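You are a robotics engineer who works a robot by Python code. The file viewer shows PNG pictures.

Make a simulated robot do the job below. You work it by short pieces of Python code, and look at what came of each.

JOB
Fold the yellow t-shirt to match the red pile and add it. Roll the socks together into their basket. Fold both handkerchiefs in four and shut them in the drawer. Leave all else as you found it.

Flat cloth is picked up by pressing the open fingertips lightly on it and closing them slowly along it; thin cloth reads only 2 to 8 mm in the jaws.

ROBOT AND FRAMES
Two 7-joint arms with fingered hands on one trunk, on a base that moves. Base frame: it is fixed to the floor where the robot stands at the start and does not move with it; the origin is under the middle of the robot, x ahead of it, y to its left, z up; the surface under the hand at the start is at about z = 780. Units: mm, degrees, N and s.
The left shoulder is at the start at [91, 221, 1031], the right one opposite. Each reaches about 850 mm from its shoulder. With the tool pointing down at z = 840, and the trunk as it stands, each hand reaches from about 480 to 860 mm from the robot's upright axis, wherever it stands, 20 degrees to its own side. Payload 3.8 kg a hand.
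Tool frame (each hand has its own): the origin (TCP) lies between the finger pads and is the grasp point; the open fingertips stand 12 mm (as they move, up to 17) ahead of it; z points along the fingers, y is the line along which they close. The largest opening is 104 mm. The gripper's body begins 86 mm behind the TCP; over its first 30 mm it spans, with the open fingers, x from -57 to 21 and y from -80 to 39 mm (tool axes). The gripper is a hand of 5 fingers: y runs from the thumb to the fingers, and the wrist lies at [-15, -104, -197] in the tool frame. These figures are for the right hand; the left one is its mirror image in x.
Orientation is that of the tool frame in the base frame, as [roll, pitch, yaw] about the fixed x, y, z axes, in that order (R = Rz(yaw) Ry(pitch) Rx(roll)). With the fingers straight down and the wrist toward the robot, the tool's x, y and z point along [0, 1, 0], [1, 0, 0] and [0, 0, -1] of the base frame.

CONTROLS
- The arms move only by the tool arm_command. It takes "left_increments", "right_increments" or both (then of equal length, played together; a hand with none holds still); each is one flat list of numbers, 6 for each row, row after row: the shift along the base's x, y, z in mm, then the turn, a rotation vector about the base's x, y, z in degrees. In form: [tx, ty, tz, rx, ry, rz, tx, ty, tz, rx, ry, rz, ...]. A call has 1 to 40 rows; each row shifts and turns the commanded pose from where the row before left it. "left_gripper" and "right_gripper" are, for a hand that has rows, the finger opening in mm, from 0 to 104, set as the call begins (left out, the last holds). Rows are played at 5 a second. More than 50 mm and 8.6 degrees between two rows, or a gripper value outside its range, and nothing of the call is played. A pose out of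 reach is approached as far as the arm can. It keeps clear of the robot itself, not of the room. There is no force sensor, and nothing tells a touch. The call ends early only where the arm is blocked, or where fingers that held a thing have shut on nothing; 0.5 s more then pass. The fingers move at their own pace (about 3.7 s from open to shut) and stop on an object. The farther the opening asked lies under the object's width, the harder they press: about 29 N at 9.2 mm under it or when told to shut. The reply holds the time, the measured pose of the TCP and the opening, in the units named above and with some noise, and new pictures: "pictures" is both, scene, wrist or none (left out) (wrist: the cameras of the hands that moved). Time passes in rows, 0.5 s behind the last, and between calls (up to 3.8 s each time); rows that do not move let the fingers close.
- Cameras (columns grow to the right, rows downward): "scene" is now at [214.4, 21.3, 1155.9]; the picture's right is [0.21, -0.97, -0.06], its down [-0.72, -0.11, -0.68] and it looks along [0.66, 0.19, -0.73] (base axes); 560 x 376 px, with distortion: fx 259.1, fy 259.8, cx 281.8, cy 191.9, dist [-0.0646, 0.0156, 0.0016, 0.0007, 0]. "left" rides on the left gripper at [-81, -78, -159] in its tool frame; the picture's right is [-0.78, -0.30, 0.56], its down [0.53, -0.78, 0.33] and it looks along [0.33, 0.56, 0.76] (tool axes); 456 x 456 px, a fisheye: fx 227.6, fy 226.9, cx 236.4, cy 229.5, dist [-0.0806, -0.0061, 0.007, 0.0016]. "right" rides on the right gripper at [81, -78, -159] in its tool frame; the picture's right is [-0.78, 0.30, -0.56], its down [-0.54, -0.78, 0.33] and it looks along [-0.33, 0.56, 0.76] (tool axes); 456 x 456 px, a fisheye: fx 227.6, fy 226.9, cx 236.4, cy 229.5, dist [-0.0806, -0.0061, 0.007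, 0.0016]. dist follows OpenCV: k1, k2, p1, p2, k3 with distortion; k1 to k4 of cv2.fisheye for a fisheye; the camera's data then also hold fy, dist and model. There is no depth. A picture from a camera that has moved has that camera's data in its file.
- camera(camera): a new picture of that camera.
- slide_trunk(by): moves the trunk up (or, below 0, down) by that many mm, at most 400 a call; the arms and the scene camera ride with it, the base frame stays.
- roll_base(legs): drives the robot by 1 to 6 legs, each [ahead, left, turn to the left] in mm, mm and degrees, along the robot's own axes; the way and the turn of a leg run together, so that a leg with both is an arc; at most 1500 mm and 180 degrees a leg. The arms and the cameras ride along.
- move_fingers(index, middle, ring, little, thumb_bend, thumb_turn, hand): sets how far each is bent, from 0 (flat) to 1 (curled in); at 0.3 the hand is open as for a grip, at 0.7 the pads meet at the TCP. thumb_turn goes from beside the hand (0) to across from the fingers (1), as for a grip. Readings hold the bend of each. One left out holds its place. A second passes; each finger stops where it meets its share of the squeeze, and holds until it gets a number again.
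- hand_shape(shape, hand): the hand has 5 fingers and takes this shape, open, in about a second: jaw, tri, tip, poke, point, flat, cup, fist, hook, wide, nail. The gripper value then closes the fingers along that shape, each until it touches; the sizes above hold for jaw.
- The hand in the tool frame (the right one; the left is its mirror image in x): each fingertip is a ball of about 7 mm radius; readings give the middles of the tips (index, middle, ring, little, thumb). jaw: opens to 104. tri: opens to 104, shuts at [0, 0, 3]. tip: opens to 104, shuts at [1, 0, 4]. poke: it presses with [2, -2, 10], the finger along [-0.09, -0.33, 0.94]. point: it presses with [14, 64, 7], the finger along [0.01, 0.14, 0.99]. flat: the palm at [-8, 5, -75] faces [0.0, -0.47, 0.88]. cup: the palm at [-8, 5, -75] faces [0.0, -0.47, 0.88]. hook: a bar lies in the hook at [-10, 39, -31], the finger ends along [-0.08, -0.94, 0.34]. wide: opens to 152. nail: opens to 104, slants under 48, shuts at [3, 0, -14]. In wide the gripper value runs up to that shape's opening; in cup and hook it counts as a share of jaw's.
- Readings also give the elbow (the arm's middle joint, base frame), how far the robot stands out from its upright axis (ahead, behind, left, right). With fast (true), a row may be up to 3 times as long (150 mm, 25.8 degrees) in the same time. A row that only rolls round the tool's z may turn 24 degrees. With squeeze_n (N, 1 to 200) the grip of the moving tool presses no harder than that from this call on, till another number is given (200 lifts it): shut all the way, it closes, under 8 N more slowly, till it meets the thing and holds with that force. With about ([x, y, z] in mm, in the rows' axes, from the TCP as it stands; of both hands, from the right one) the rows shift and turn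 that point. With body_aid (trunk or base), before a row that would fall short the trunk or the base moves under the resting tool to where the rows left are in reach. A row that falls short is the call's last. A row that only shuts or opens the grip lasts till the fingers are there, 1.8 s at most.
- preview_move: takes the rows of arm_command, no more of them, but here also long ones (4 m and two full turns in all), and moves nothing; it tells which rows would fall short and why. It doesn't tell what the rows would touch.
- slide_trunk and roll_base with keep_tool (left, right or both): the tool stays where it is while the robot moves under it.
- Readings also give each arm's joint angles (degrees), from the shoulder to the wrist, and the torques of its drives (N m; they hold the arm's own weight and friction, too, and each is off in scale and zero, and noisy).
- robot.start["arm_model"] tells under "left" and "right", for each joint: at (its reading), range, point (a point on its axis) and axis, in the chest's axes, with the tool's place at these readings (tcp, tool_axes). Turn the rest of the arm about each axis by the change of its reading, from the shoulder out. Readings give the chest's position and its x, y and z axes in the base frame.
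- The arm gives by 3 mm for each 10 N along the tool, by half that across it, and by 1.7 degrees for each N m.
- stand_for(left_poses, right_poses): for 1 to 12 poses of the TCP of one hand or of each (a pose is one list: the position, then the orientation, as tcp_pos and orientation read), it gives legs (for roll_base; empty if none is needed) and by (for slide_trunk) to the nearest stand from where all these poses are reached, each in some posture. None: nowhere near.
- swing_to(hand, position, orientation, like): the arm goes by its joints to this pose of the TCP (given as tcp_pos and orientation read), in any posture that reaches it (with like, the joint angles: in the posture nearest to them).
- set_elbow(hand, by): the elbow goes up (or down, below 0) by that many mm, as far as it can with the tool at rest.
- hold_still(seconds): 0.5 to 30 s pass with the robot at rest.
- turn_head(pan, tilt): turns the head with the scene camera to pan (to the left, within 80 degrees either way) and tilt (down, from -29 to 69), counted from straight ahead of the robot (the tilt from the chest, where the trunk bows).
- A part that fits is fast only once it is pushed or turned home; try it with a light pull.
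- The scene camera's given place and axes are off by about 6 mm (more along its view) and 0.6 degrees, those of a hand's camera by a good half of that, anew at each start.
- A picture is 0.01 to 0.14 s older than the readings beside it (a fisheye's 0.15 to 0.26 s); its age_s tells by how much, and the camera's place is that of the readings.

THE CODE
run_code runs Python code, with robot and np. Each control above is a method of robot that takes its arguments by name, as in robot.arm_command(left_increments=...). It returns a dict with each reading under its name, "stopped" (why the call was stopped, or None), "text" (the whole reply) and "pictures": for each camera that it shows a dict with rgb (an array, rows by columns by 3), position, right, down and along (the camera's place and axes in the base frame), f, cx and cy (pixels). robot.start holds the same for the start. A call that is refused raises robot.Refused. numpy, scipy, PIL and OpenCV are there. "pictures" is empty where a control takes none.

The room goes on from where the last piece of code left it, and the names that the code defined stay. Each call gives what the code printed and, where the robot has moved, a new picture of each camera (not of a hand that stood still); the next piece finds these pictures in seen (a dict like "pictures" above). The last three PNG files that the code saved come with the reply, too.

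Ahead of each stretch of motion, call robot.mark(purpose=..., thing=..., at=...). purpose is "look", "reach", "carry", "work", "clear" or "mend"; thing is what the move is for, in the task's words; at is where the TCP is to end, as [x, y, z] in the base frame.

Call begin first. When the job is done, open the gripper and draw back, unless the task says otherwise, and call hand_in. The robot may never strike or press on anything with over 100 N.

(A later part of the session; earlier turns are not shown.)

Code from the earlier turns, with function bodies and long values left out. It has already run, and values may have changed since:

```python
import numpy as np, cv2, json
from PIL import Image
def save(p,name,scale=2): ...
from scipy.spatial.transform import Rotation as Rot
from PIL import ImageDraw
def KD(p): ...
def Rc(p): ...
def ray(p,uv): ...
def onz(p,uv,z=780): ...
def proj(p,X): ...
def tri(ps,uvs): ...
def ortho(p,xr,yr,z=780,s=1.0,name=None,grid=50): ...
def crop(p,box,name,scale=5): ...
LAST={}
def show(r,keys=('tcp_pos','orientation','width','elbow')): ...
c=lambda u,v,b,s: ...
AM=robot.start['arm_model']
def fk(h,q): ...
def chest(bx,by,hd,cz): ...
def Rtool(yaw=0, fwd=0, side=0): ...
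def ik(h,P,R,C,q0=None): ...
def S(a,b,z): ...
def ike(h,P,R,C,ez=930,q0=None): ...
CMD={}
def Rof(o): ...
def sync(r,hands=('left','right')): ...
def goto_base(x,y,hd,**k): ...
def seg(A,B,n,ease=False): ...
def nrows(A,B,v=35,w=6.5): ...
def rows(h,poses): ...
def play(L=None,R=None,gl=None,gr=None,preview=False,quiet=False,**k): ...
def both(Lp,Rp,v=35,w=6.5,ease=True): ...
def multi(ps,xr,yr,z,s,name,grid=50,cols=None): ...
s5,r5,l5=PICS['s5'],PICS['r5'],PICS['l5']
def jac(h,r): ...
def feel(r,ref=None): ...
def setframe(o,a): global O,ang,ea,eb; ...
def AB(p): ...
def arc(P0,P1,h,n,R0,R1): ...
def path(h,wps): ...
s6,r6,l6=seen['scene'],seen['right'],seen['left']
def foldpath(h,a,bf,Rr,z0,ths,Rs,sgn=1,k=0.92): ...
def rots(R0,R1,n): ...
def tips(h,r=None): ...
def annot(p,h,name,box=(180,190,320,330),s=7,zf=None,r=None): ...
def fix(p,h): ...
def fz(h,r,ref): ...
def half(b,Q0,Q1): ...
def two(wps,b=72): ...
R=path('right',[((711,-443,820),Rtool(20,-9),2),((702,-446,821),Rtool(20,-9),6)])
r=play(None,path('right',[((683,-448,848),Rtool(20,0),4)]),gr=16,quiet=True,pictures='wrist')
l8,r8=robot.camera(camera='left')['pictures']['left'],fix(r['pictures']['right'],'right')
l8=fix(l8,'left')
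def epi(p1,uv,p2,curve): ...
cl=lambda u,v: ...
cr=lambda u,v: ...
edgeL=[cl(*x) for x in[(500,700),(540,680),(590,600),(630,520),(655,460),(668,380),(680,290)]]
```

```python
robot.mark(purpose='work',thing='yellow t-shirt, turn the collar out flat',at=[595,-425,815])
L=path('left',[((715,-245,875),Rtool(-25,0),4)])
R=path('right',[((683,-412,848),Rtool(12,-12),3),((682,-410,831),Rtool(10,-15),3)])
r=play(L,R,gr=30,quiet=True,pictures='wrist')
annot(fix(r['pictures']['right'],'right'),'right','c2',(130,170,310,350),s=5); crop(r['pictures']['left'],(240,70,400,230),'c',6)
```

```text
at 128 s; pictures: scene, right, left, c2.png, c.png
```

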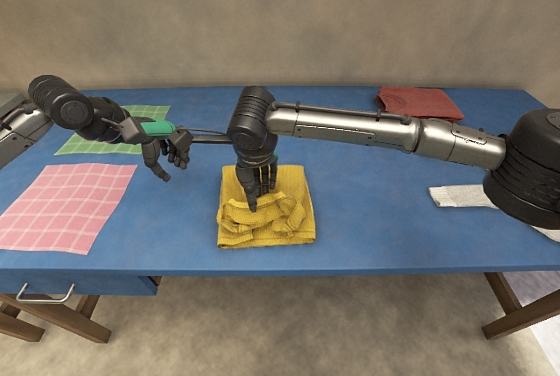

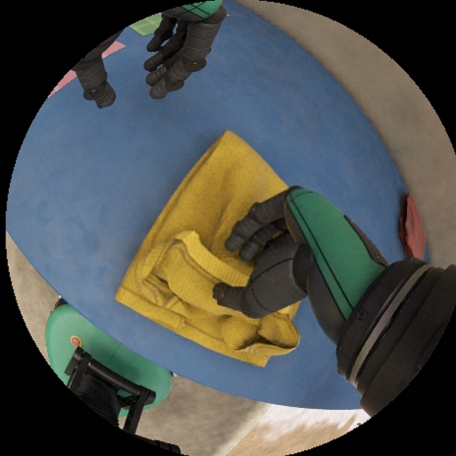

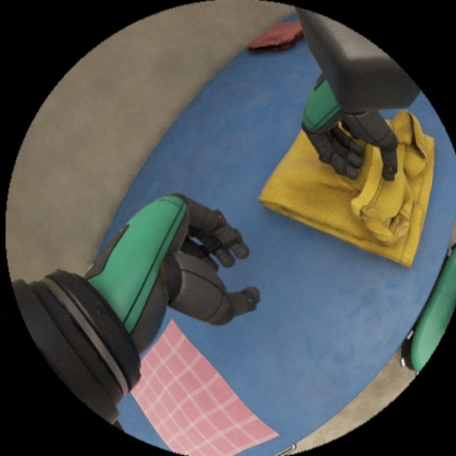

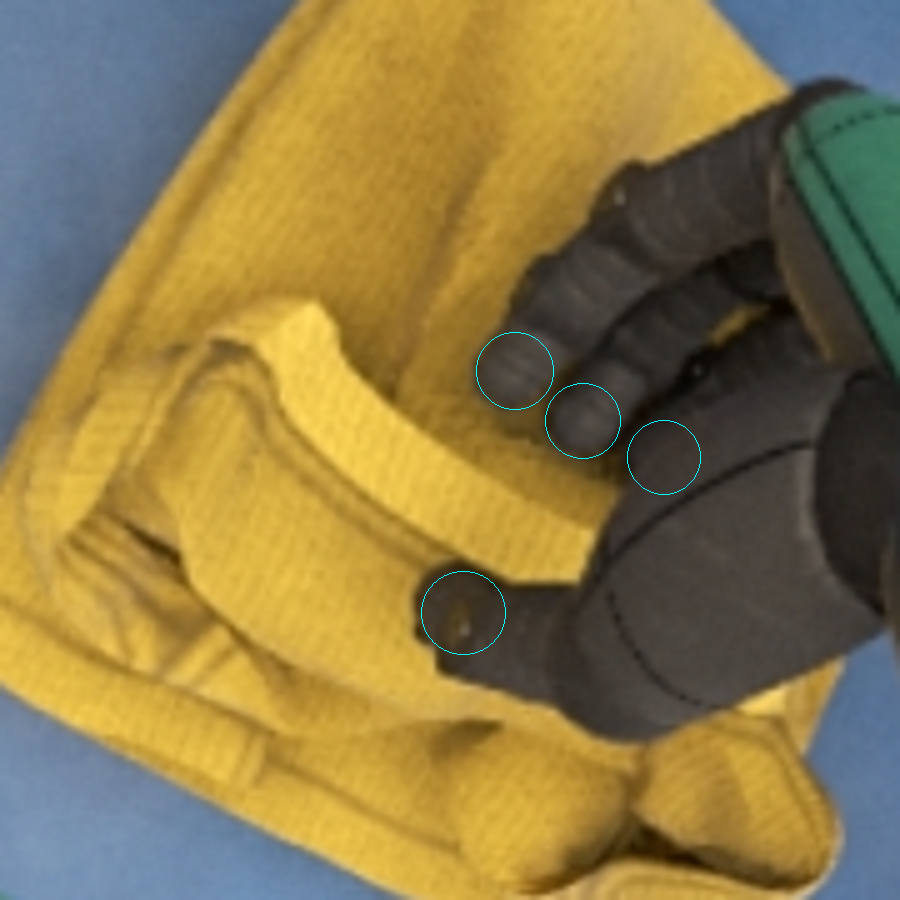

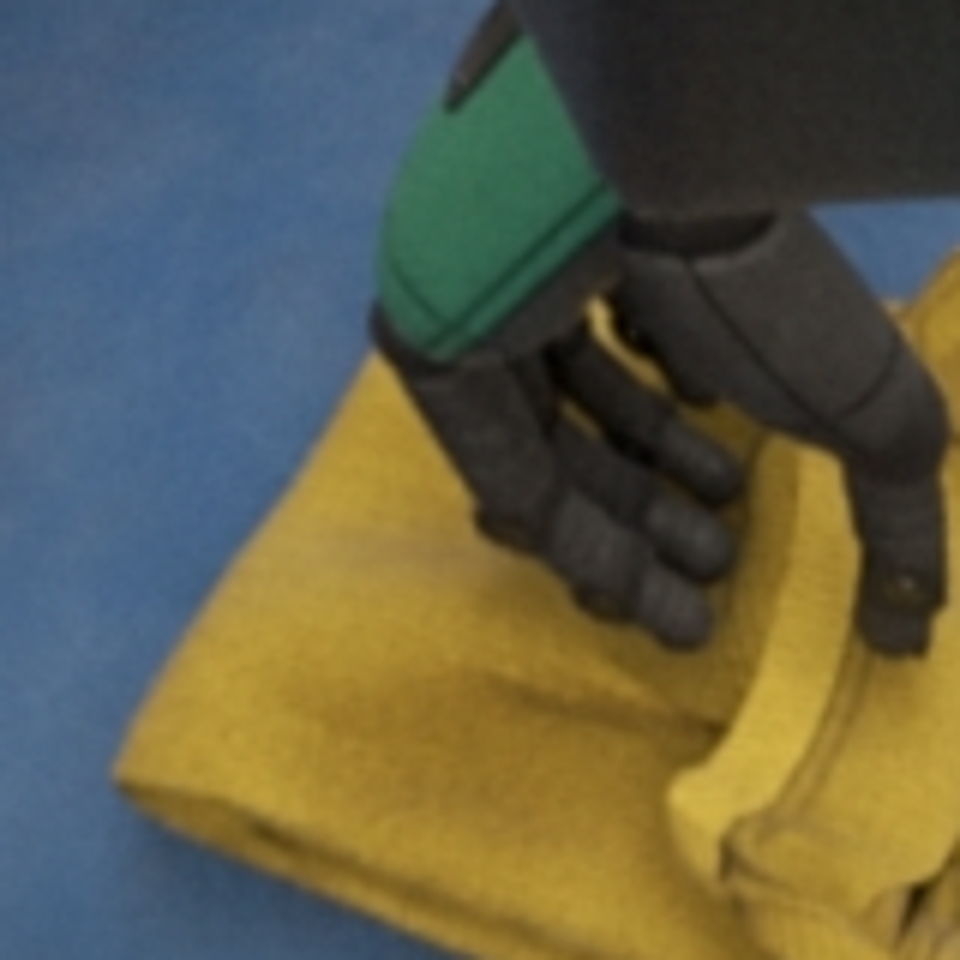

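```python
L=path('left',[((720,-170,880),Rtool(-25,0),4)])
R=path('right',[((680,-410,836),Rtool(10,-15),2),((672,-411,836),Rtool(10,-12),5)])
r=play(L,R,gr=0,quiet=True); print(r['right_fingertips'])
r=play(None,path('right',[((655,-415,848),Rtool(10,-4),2)]),quiet=True,pictures='wrist')
annot(fix(r['pictures']['right'],'right'),'right','c2',(100,140,320,370),s=4); crop(robot.camera(camera='left')['pictures']['left'],(260,60,420,220),'c',6)
```

```text
[[6.4, 6.4, 4.5], [-9.1, -1.6, 3.9], [-27.9, -0.6, 0.6], [-42.9, 1.5, -13.1], [0.8, -1.5, 4.1]]
at 132 s; pictures: scene, right, left, c2.png, c.png
```

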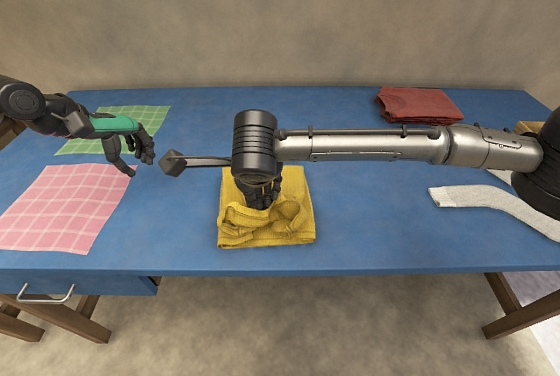

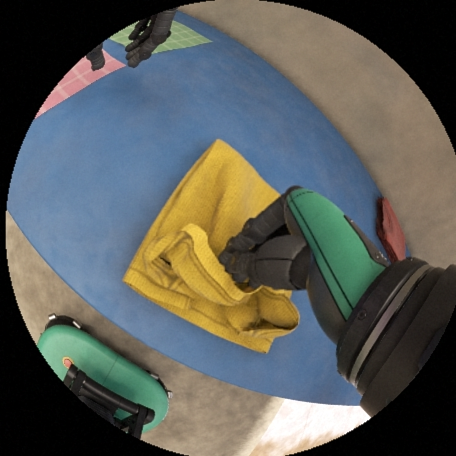

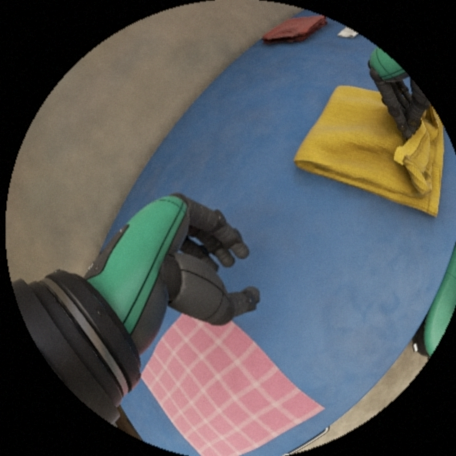

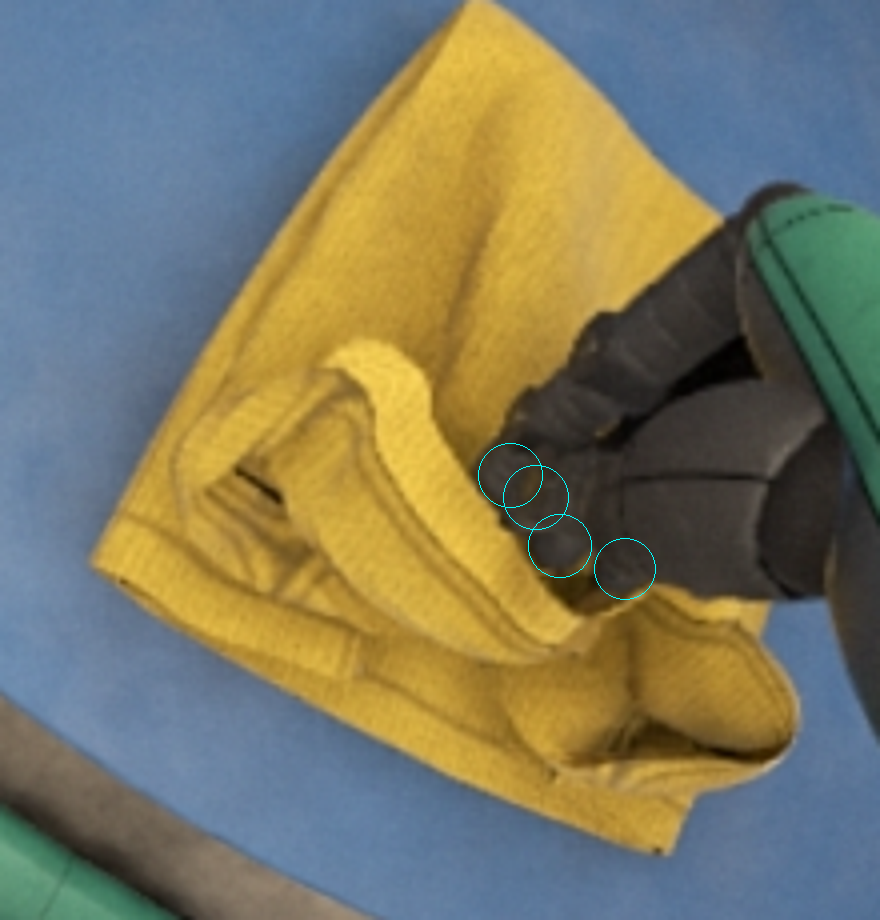

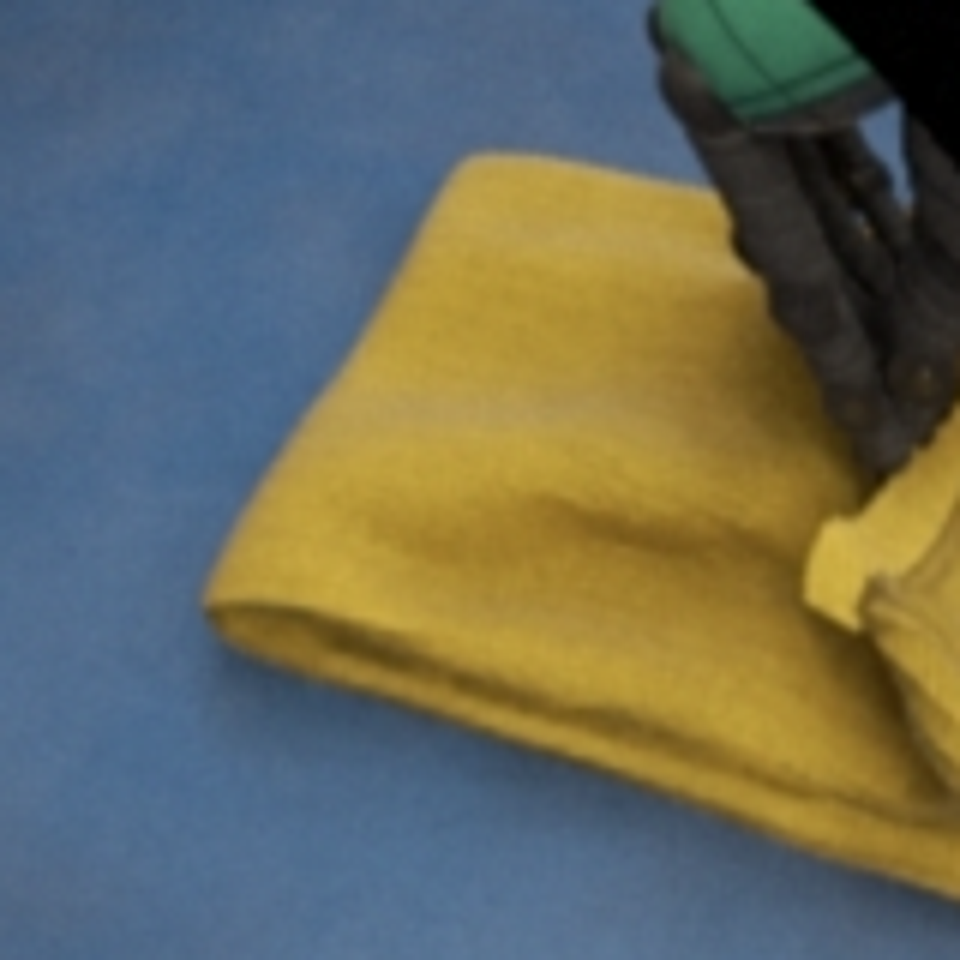

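```python
R=path('right',[((645,-420,840),Rtool(14,-4),2),((618,-428,836),Rtool(20,0),3),((595,-432,824),Rtool(25,0),3)])
pv=play(None,R,preview=True)
if 'every row' in pv['text']:
    r=play(None,R,pictures='both')
    annot(fix(r['pictures']['right'],'right'),'right','c2',(110,120,330,370),s=4); crop(robot.camera(camera='left')['pictures']['left'],(280,70,456,230),'c',6)
```

```text
every row is in reach
right fingertips at the last pose, as now bent (base frame): [[599.0, -423.0, 819.0], [598.0, -443.0, 821.0], [607.0, -457.0, 823.0], [615.0, -470.0, 837.0], [599.0, -431.0, 822.0]]
t 136.3 stopped: None
  left [721.7, -170.0, 878.5] [179.9, 0.1, 65.2] 25.8 [327.0, -8.9, 1010.9]
  right [595.0, -431.6, 822.9] [180.0, 0.1, 114.9] 0.0 [522.0, -815.0, 1067.0]
  base [167.9, -494.5, 2.2] chest [198.9, -495.2, 1102.0] [-178.0, 278.0]
at 138 s; pictures: scene, right, c2.png, c.png
```

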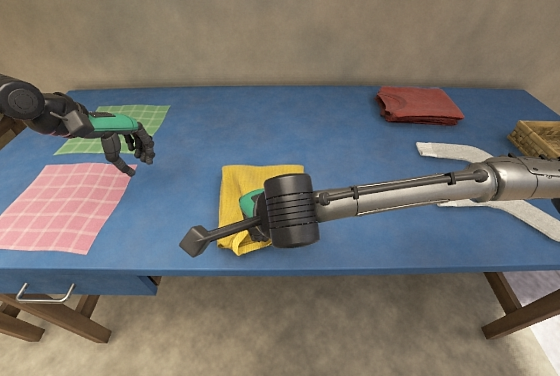

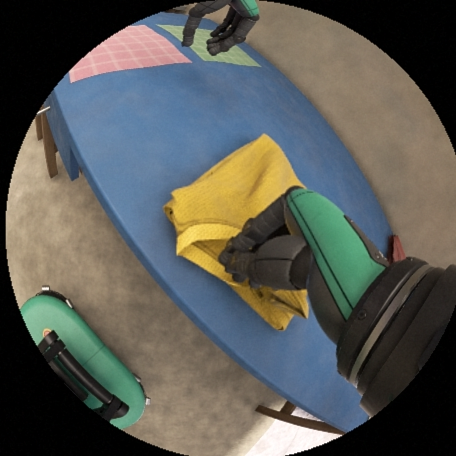

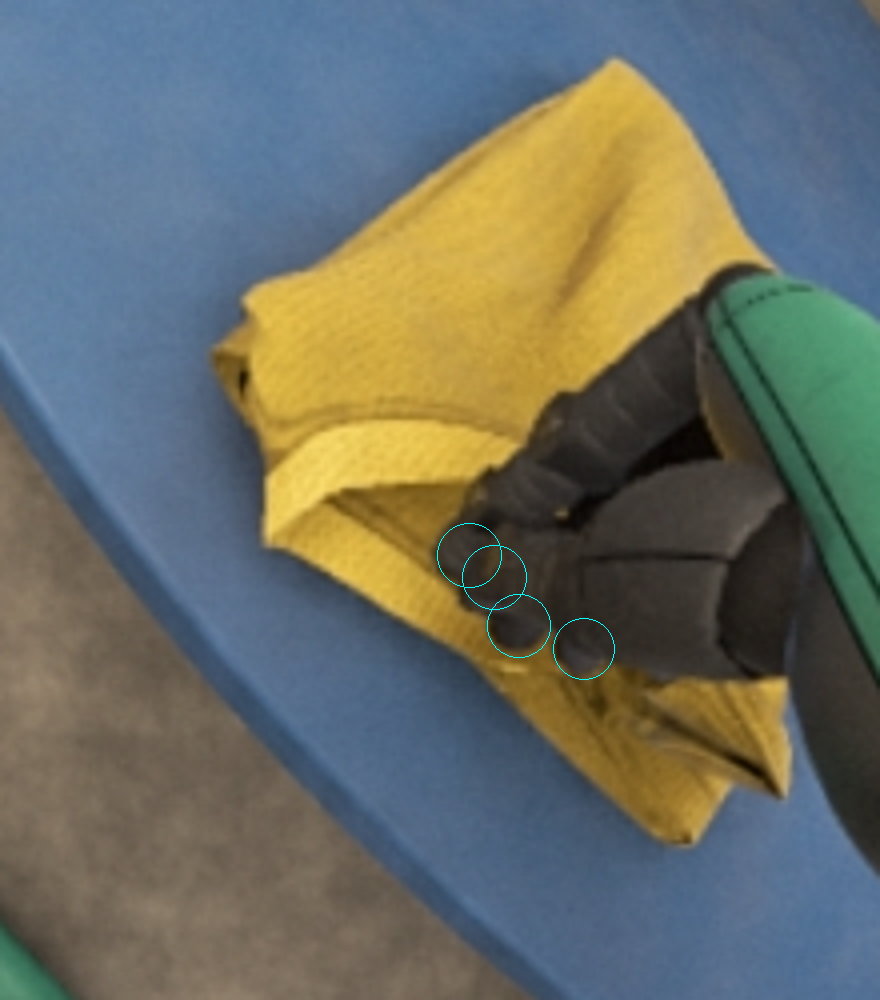

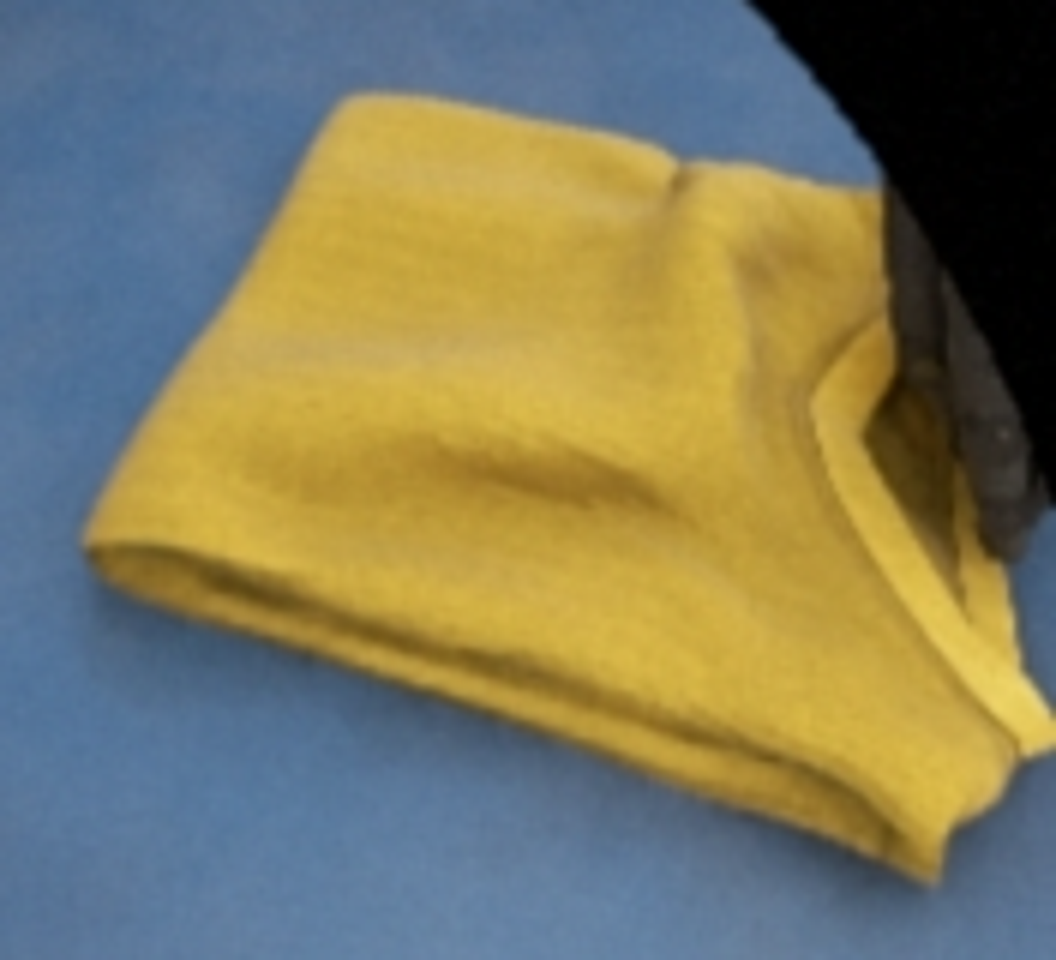

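```python
robot.mark(purpose='reach',thing='yellow t-shirt, right shoulder',at=[690,-490,870])
R=path('right',[((592,-434,860),Rtool(28,0),2),((690,-495,875),Rtool(40,0),4)])
r=play(None,R,pictures='both')
r9=fix(r['pictures']['right'],'right'); annot(r9,'right','c2',(60,140,300,400),s=4); l9=fix(robot.camera(camera='left')['pictures']['left'],'left'); crop(l9,(280,70,456,230),'c',6)
multi([r['pictures']['scene'],r9],(560,860),(-580,-290),805,2.2,'m',grid=20)
```

```text
t 139.9 stopped: None
  left [721.7, -170.3, 878.1] [180.0, 0.1, 65.1] 25.8 [326.0, -9.9, 1011.9]
  right [690.7, -494.8, 874.7] [-179.8, -0.4, 130.0] 0.0 [491.9, -875.9, 1096.0]
  base [167.8, -494.5, 2.2] chest [198.5, -495.4, 1103.8] [-178.0, 278.0]
at 140 s; pictures: scene, right, c2.png, c.png, m.png
```

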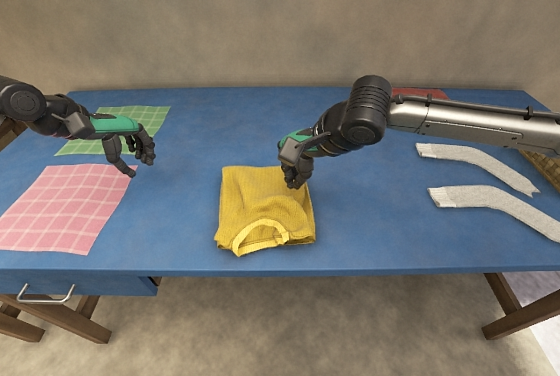

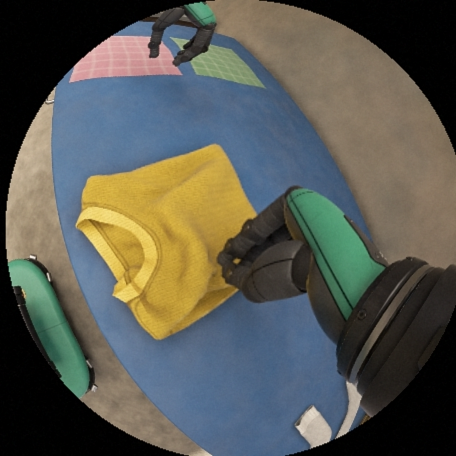

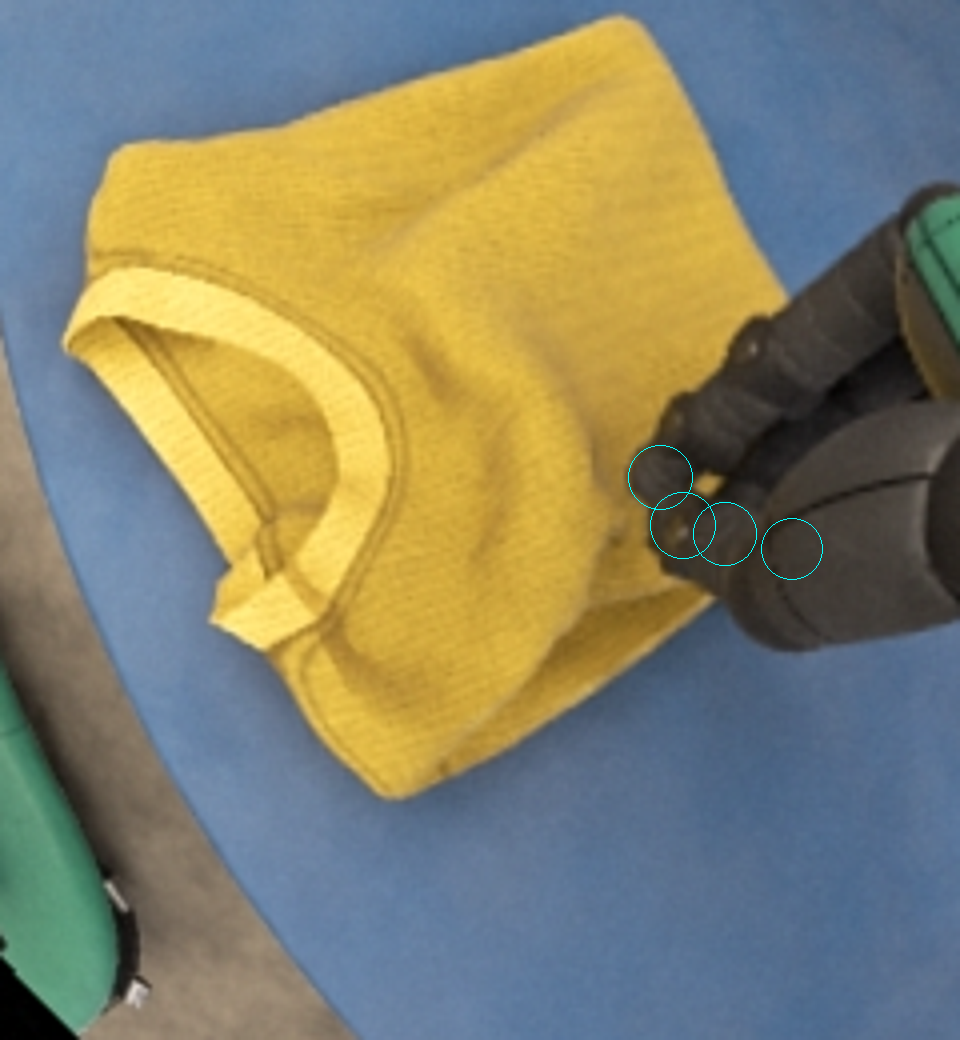

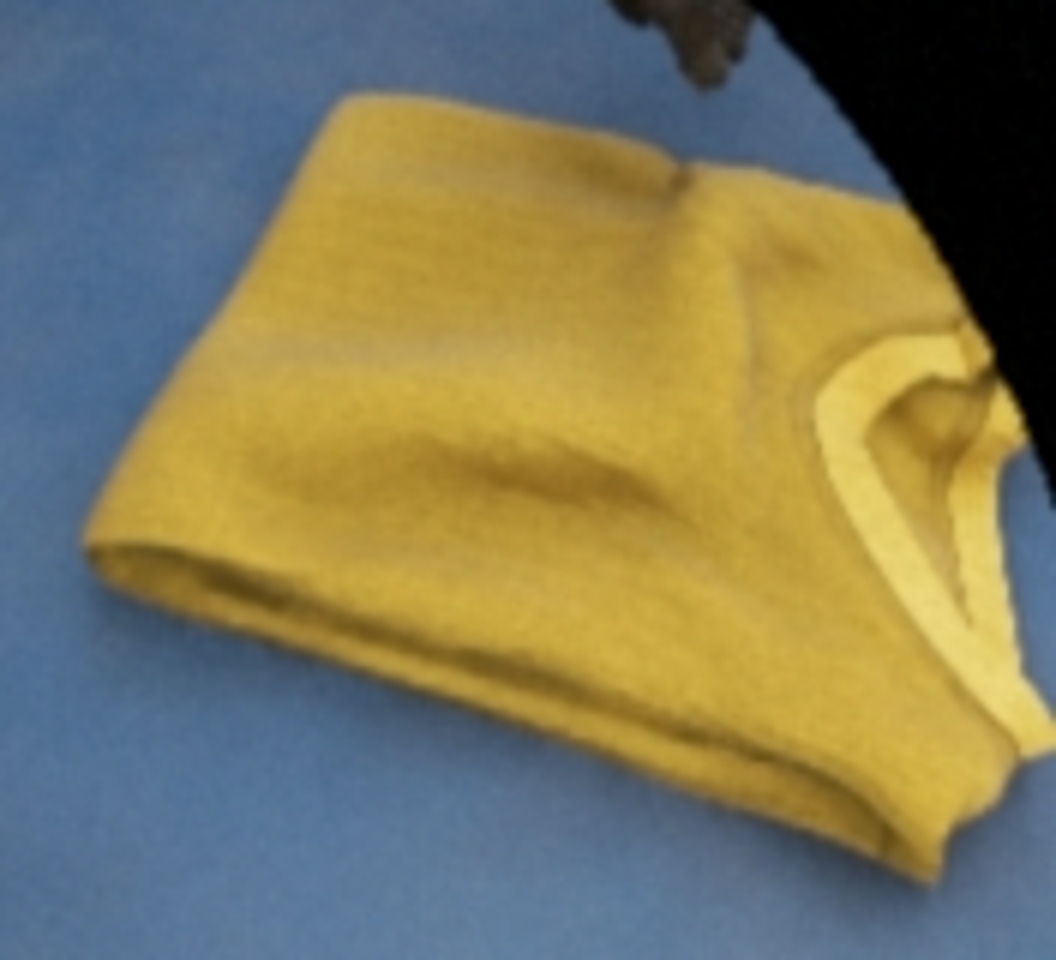

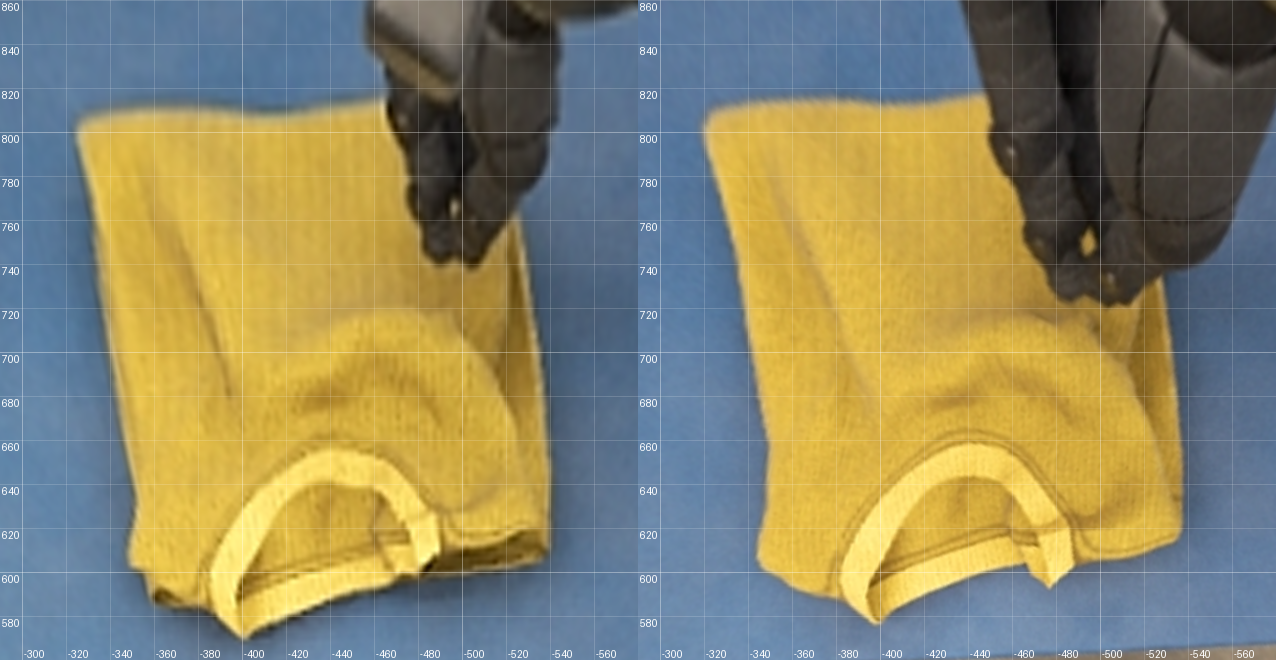

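```python
PK=(r['pictures']['scene'],r9,l9)
def body(p,name,b):
    im=Image.fromarray(np.clip((p['rgb']/255.)**0.6*255,0,255).astype(np.uint8)).crop((0,40,228,380)).resize((228*3,340*3),Image.BICUBIC); d=ImageDraw.Draw(im)
    for dx,col in((100,'cyan'),(150,'lime'),(200,'red')):
        pts=[proj(p,[b[0]+dx,b[1]+dy,770])[0] for dy in range(-150,151,25)]
        d.line([((u)*3,(v-40)*3) for u,v in pts],fill=col,width=2)
    return im
I=Image.new('RGB',(228*6,1020)); I.paste(body(r5,'',(298,-483)),(0,0)); I.paste(body(r6,'',(298,-483)),(684,0)); I.save('b.png')
```

```text
at 140 s; pictures: b.png
```

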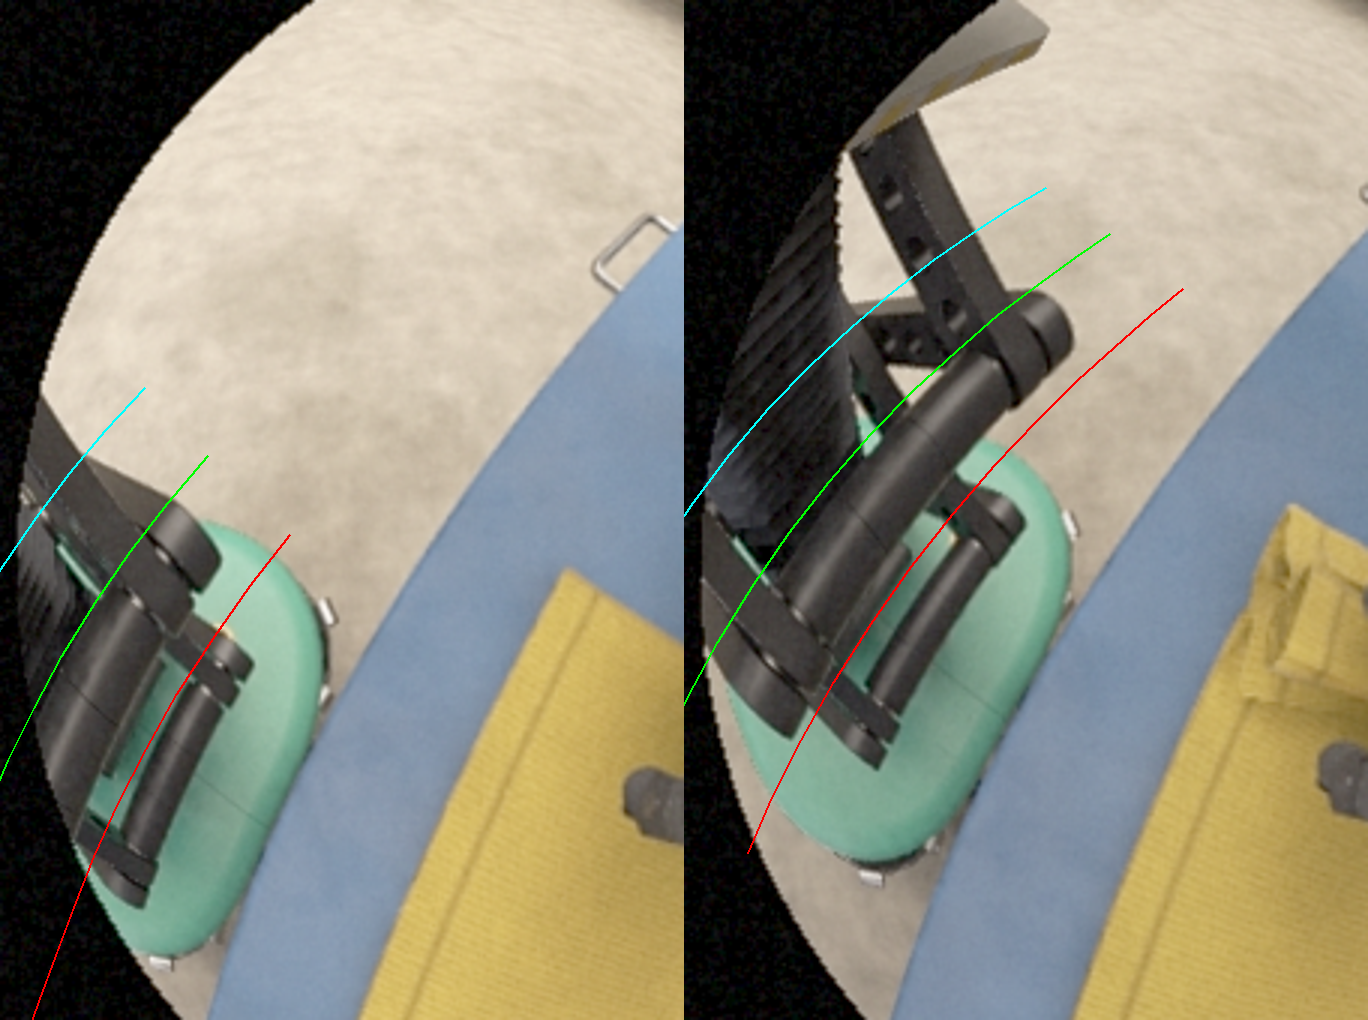

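```python
SPH=np.array([(-15,12,-15,26),(-15,25,-55,35),(-15,-10,-95,45),(0,-32,-40,22),(-15,-62,-140,42),(-15,-104,-197,55),(81,-78,-159,32),(42,-82,-168,16)],float)
def spheres(h,P,Q,pts=None):
    s=SPH.copy()
    if h=='left': s[:,0]*=-1
    c_=np.array(P)+s[:,:3]@Q.T; rr=s[:,3]
    if pts is not None:
        ex=[pts[5]+(pts[3]-pts[5])*t for t in np.linspace(0,1,7)]; c_=np.r_[c_,ex]; rr=np.r_[rr,[58,40,36,36,40,45,70]]
    return c_,rr
def gap(A,B): return (np.linalg.norm(A[0][:,None]-B[0][None],axis=2)-A[1][:,None]-B[1][None]).min()
def edge(y): return 529-0.0425*y
def wrist_ok(h,P,Q,C):
    w=np.array(P)+Q@[(-15 if h=='right' else 15),-104,-197]; sh=C[0]+C[1]@[39.6,(221 if h=='left' else -221),0]
    return 616-np.linalg.norm(w-sh)
def chest(bx,by,hd,cz):
    cx=np.interp(cz,[918,1042,1103,1202,1380],[95,52.8,29,-3.3,-30]); pit=np.interp(cz,[918,1042,1103,1202,1380],[25,16.5,11.6,5.2,0])
    Rz=Rot.from_euler('z',hd,degrees=True).as_matrix()
    return np.array([bx,by,cz])+Rz@[cx,0,0], Rz@Rot.from_euler('y',pit,degrees=True).as_matrix()
import itertools
res=[]
for by,hd in itertools.product(range(-1100,-690,50),(2,-8,-18,-28,-38)):
    a=np.radians(abs(hd-2.4)); bx=edge(by)-(185*np.cos(a)+95*np.sin(a))-28; C=chest(bx,by,hd,1103)
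    for yl,tl,sl,yr,tr in itertools.product((-75,-60,-45,-30),(20,35),(0,20,35),(-10,10,30),(0,20,35)):
        Ql,Qr=Rtool(yl,tl,sl),Rtool(yr,tr); Pl,Pr=(1205,-985,835),(1072,-980,835)
        m=min(wrist_ok('left',Pl,Ql,C),wrist_ok('right',Pr,Qr,C))
        if m>0:
            g=gap(spheres('left',Pl,Ql),spheres('right',Pr,Qr))
            if g>5: res.append((abs(yl+82)+0.7*tl+0.7*sl+0.7*tr+abs(yr)*0.5,round(m),round(g),round(bx),by,hd,yl,tl,sl,yr,tr))
res.sort()
for x in res[:25]: print(x)
print(len(res))
```

```text
(75.0, 1, 5, 337, -1000, -18, -75, 20, 35, 10, 35)
(85.0, 1, 15, 337, -1000, -18, -75, 20, 35, 30, 35)
(100.0, 1, 11, 337, -1000, -18, -60, 35, 20, 30, 35)
3
at 140 s; pictures: none, as the robot has not moved
```

```python
for q4 in(2,10,15,20,30,40):
    q=np.array(AM['left']['at']);q[3]=q4;p,Rr,pts=fk('left',q); print(q4,round(np.linalg.norm(pts[5]-pts[1]),1),(Rr.T@(pts[5]-p)).round())
from scipy.optimize import minimize
def angd(A,B): return np.degrees(Rot.from_matrix(A@B.T).magnitude())
def setup(v,far,cz=1103,xf=1200,xn=1070,y=-985,z=835):
    by,hd,y1,t1,s1,y2,t2,s2=v; by=by*10; a=np.radians(abs(hd-2.4)); bx=edge(by)-(185*np.cos(a)+95*np.sin(a))-28; C=chest(bx,by,hd,cz)
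    near='right' if far=='left' else 'left'
    Qf,Qn=Rtool(y1,t1,s1),Rtool(y2,t2,s2); Pf,Pn=(xf,y,z),(xn,y,z)
    m1,m2=wrist_ok(far,Pf,Qf,C),wrist_ok(near,Pn,Qn,C); Sf,Sn=spheres(far,Pf,Qf),spheres(near,Pn,Qn)
    low=min((Sf[0][2:,2]-Sf[1][2:]).min(),(Sn[0][2:,2]-Sn[1][2:]).min())-830
    return m1,m2,gap(Sf,Sn),low,Qf,Qn,bx
for far,sg in(('left',1),('right',-1)):
  for nearyaw in (0,-88,92):
    best=None
    def cost(v):
        m1,m2,g,low,Qf,Qn,bx=setup(v,far)
        tw1=min(angd(Qf,Rtool(-88*sg,0,sg*s)) for s in(0,15,30,40)); tw2=min(angd(Qn,Rtool(nearyaw+d,t,0)) for t in(0,20) for d in(-20,0,20))
        return (tw1/10)**2+(tw2/10)**2+(max(0,8-m1)**2+max(0,8-m2)**2+max(0,20-g)**2+max(0,5-low)**2)*0.2
    for x0 in([-100,-18*sg,-70*sg,20,35*sg,nearyaw*0.7,30,0],[-95,-25*sg,-50*sg,30,20*sg,nearyaw*0.5+10,40,0]):
        s=minimize(cost,x0,method='Powell',options=dict(maxfev=1500,xtol=0.5,ftol=1e-2))
        if best is None or s.fun<best.fun: best=s
    o=setup(best.x,far); print(far,nearyaw,round(best.fun,1),best.x.round(),np.round(o[:4]),round(o[-1]))
```

```text
2 621.0 [  15. -105. -197.]
10 622.9 [  15. -105. -197.]
15 622.5 [  15. -105. -197.]
20 621.0 [  15. -105. -197.]
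30 614.3 [  15. -105. -197.]
40 603.0 [  15. -105. -197.]
left 0 6.7 [-99. -20. -81.  11.  39. -10.  28.  16.] [ 7.  8. 19.  2.] 336
left -88 38.9 [-100.  -20.  -77.    7.   35.  -41.    3.   53.] [ 7.  7. 18.  5.] 336
left 92 38.2 [-98. -19. -70.  26.  30.  31.  32.  -3.] [ 6.  6. 17.  0.] 336
right 0 3.5 [-105.   24.   83.   11.  -37.    8.   27.  -11.] [ 7.  8. 19.  4.] 339
right -88 29.4 [-104.   21.   71.   23.  -29.  -33.   31.    4.] [ 6.  7. 17.  1.] 339
right 92 23.1 [-111.   26.   89.    9.  -45.   50.   10.  -38.] [ 7.  6. 20.  6.] 341
at 140 s; pictures: none, as the robot has not moved
```

```python
multi([PK[0],PK[1],PK[2]],(720,860),(-560,-290),792,1.9,'m',grid=20)
# stand and hand angles for three stations of the laying path
ST=[(-830,1010),(-905,925),(-982,838)]
def cost(v,ret=False):
    by,hd=v[0]*10,v[1]; a=np.radians(abs(hd-2.4)); bx=edge(by)-(185*np.cos(a)+95*np.sin(a))-28; C=chest(bx,by,hd,1103); tot=0; o=[]
    for i,(y,z) in enumerate(ST):
        w=v[2+6*i:8+6*i]; Qf,Qn=Rtool(*w[:3]),Rtool(*w[3:]); Pf,Pn=(1196,y,z),(1066,y,z)
        m1,m2=wrist_ok('left',Pf,Qf,C),wrist_ok('right',Pn,Qn,C); Sf,Sn=spheres('left',Pf,Qf),spheres('right',Pn,Qn); g=gap(Sf,Sn)
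        low=min((Sf[0][2:,2]-Sf[1][2:]).min(),(Sn[0][2:,2]-Sn[1][2:]).min())-830
        t1,t2=angd(Qf,Rtool(-85,-5,25)),angd(Qn,Rtool(-3,14,0))
        tot+=((t1/10)**2+(t2/10)**2)*[0.2,0.4,1][i]+(max(0,3-m1)**2+max(0,3-m2)**2+max(0,20-g)**2+max(0,5-low)**2)*0.3
        o.append((np.round(w),np.round([m1,m2,g,low,t1,t2])))
    return (bx,by,hd,o) if ret else tot
s=minimize(cost,[-92,-18]+[-60,30,35,15,40,0]*2+[-78,12,39,-10,28,16],method='BFGS',options=dict(maxiter=150,eps=0.05))
o=cost(s.x,True); print(round(s.fun,1),np.round(o[:3],1)); [print(x) for x in o[3]]
```

```text
11.8 [ 331.2 -893.9  -26.8]
(array([-88.,   7.,  46.,  -3.,  43.,  20.]), array([ 44.,   3.,  22., 164.,  24.,  35.]))
(array([-88.,   4.,  32.,  -9.,  29.,  16.]), array([ 3.,  3., 33., 91., 12., 21.]))
(array([-86.,   5.,  38.,  -8.,  29.,   9.]), array([ 3.,  3., 20.,  5., 16., 17.]))
at 140 s; pictures: m.png
```

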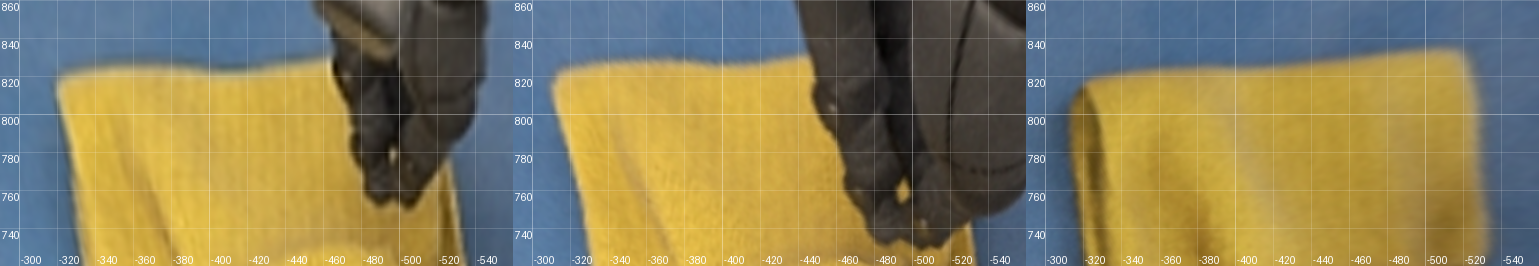

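```python
Cn=(np.array(LAST['chest position']),np.array(LAST['chest axes']).T)
for ql in[(8,-6,25),(0,-6,25),(-5,-6,20),(-5,-6,10),(0,-6,0),(-10,-6,20)]:
  for qr in[(95,12,0),(85,12,0),(85,12,10)]:
    A=spheres('left',(803,-355,797),Rtool(*ql));B=spheres('right',(803,-492,800),Rtool(*qr))
    print(ql,qr,round(gap(A,B)),A[0][6].round())
```

```text
(8, -6, 25) (95, 12, 0) -7 [ 757. -503.  914.]
(8, -6, 25) (85, 12, 0) -11 [ 757. -503.  914.]
(8, -6, 25) (85, 12, 10) 5 [ 757. -503.  914.]
(0, -6, 25) (95, 12, 0) 13 [ 737. -496.  914.]
(0, -6, 25) (85, 12, 0) 9 [ 737. -496.  914.]
(0, -6, 25) (85, 12, 10) 25 [ 737. -496.  914.]
(-5, -6, 20) (95, 12, 0) 31 [ 727. -479.  926.]
(-5, -6, 20) (85, 12, 0) 28 [ 727. -479.  926.]
(-5, -6, 20) (85, 12, 10) 36 [ 727. -479.  926.]
(-5, -6, 10) (95, 12, 0) 46 [ 731. -457.  947.]
(-5, -6, 10) (85, 12, 0) 44 [ 731. -457.  947.]
(-5, -6, 10) (85, 12, 10) 52 [ 731. -457.  947.]
(0, -6, 0) (95, 12, 0) 59 [ 742. -436.  963.]
(0, -6, 0) (85, 12, 0) 58 [ 742. -436.  963.]
(0, -6, 0) (85, 12, 10) 67 [ 742. -436.  963.]
(-10, -6, 20) (95, 12, 0) 31 [ 716. -472.  926.]
(-10, -6, 20) (85, 12, 0) 34 [ 716. -472.  926.]
(-10, -6, 20) (85, 12, 10) 37 [ 716. -472.  926.]
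at 140 s; pictures: none, as the robot has not moved
```

```python
def check(L,R,C=None):
    C=C or (np.array(LAST['chest position']),np.array(LAST['chest axes']).T)
    L=L or [CMD['left']]; R=R or [CMD['right']]
    n=max(len(L),len(R)); L=list(L)+[L[-1]]*(n-len(L)); R=list(R)+[R[-1]]*(n-len(R))
    ql,qr=LAST['left_joint angles'],LAST['right_joint angles']; gs=[];el=[];es=[]
    for a,b in zip(L,R):
        ql,e1,p1=ik('left',a[0],a[1],C,ql); qr,e2,p2=ik('right',b[0],b[1],C,qr)
        gs.append(round(gap(spheres('left',*a,p1),spheres('right',*b,p2)))); el.append((round(p1[3][2]),round(p2[3][2]))); es.append(round(max(e1,e2)))
    print('gaps',gs,'min elbow z',np.min(el,0),'ik err',max(es)); return min(gs)
robot.mark(purpose='reach',thing='yellow t-shirt, folded',at=[803,-492,800])
QL,QR=Rtool(0,-6,18),Rtool(90,12,4)
L=path('left',[((780,-300,865),Rtool(-12,-3,8),5),((803,-356,845),QL,4),((803,-356,822),QL,2)])
R=path('right',[((770,-505,868),Rtool(72,6,2),5),((803,-492,848),QR,4),((803,-492,824),QR,2)])
g=check(L,R); pv=play(L,R,preview=True)
if 'every row' in pv['text'] and g>15:
    ref=play(L,R,gl=40,gr=40,pictures='wrist')
    annot(fix(ref['pictures']['right'],'right'),'right','c',(130,170,310,350),s=5,zf=785); annot(fix(ref['pictures']['left'],'left'),'left','c2',(160,170,340,350),s=5,zf=785)
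```

```text
gaps [194, 177, 156, 128, 102, 80, 59, 41, 26, 26, 26] min elbow z [ 976 1024] ik err 0
every row is in reach
left fingertips at the last pose, as now bent (base frame): [[824.0, -360.0, 813.0], [824.0, -344.0, 818.0], [826.0, -329.0, 827.0], [830.0, -320.0, 843.0], [783.0, -355.0, 820.0]]
right fingertips at the last pose, as now bent (base frame): [[796.0, -485.0, 821.0], [814.0, -490.0, 820.0], [831.0, -487.0, 822.0], [847.0, -488.0, 835.0], [803.0, -494.0, 822.0]]
t 142.6 stopped: None
  left [805.1, -355.6, 820.4] [-173.6, -17.9, 88.1] 38.9 [480.9, -182.1, 977.9]
  right [803.2, -491.5, 823.3] [168.1, -4.0, -179.3] 39.7 [527.8, -758.9, 1023.9]
  base [167.9, -494.5, 2.2] chest [198.8, -495.3, 1103.1] [-178.0, 278.0]
at 143 s; pictures: scene, right, left, c.png, c2.png
```

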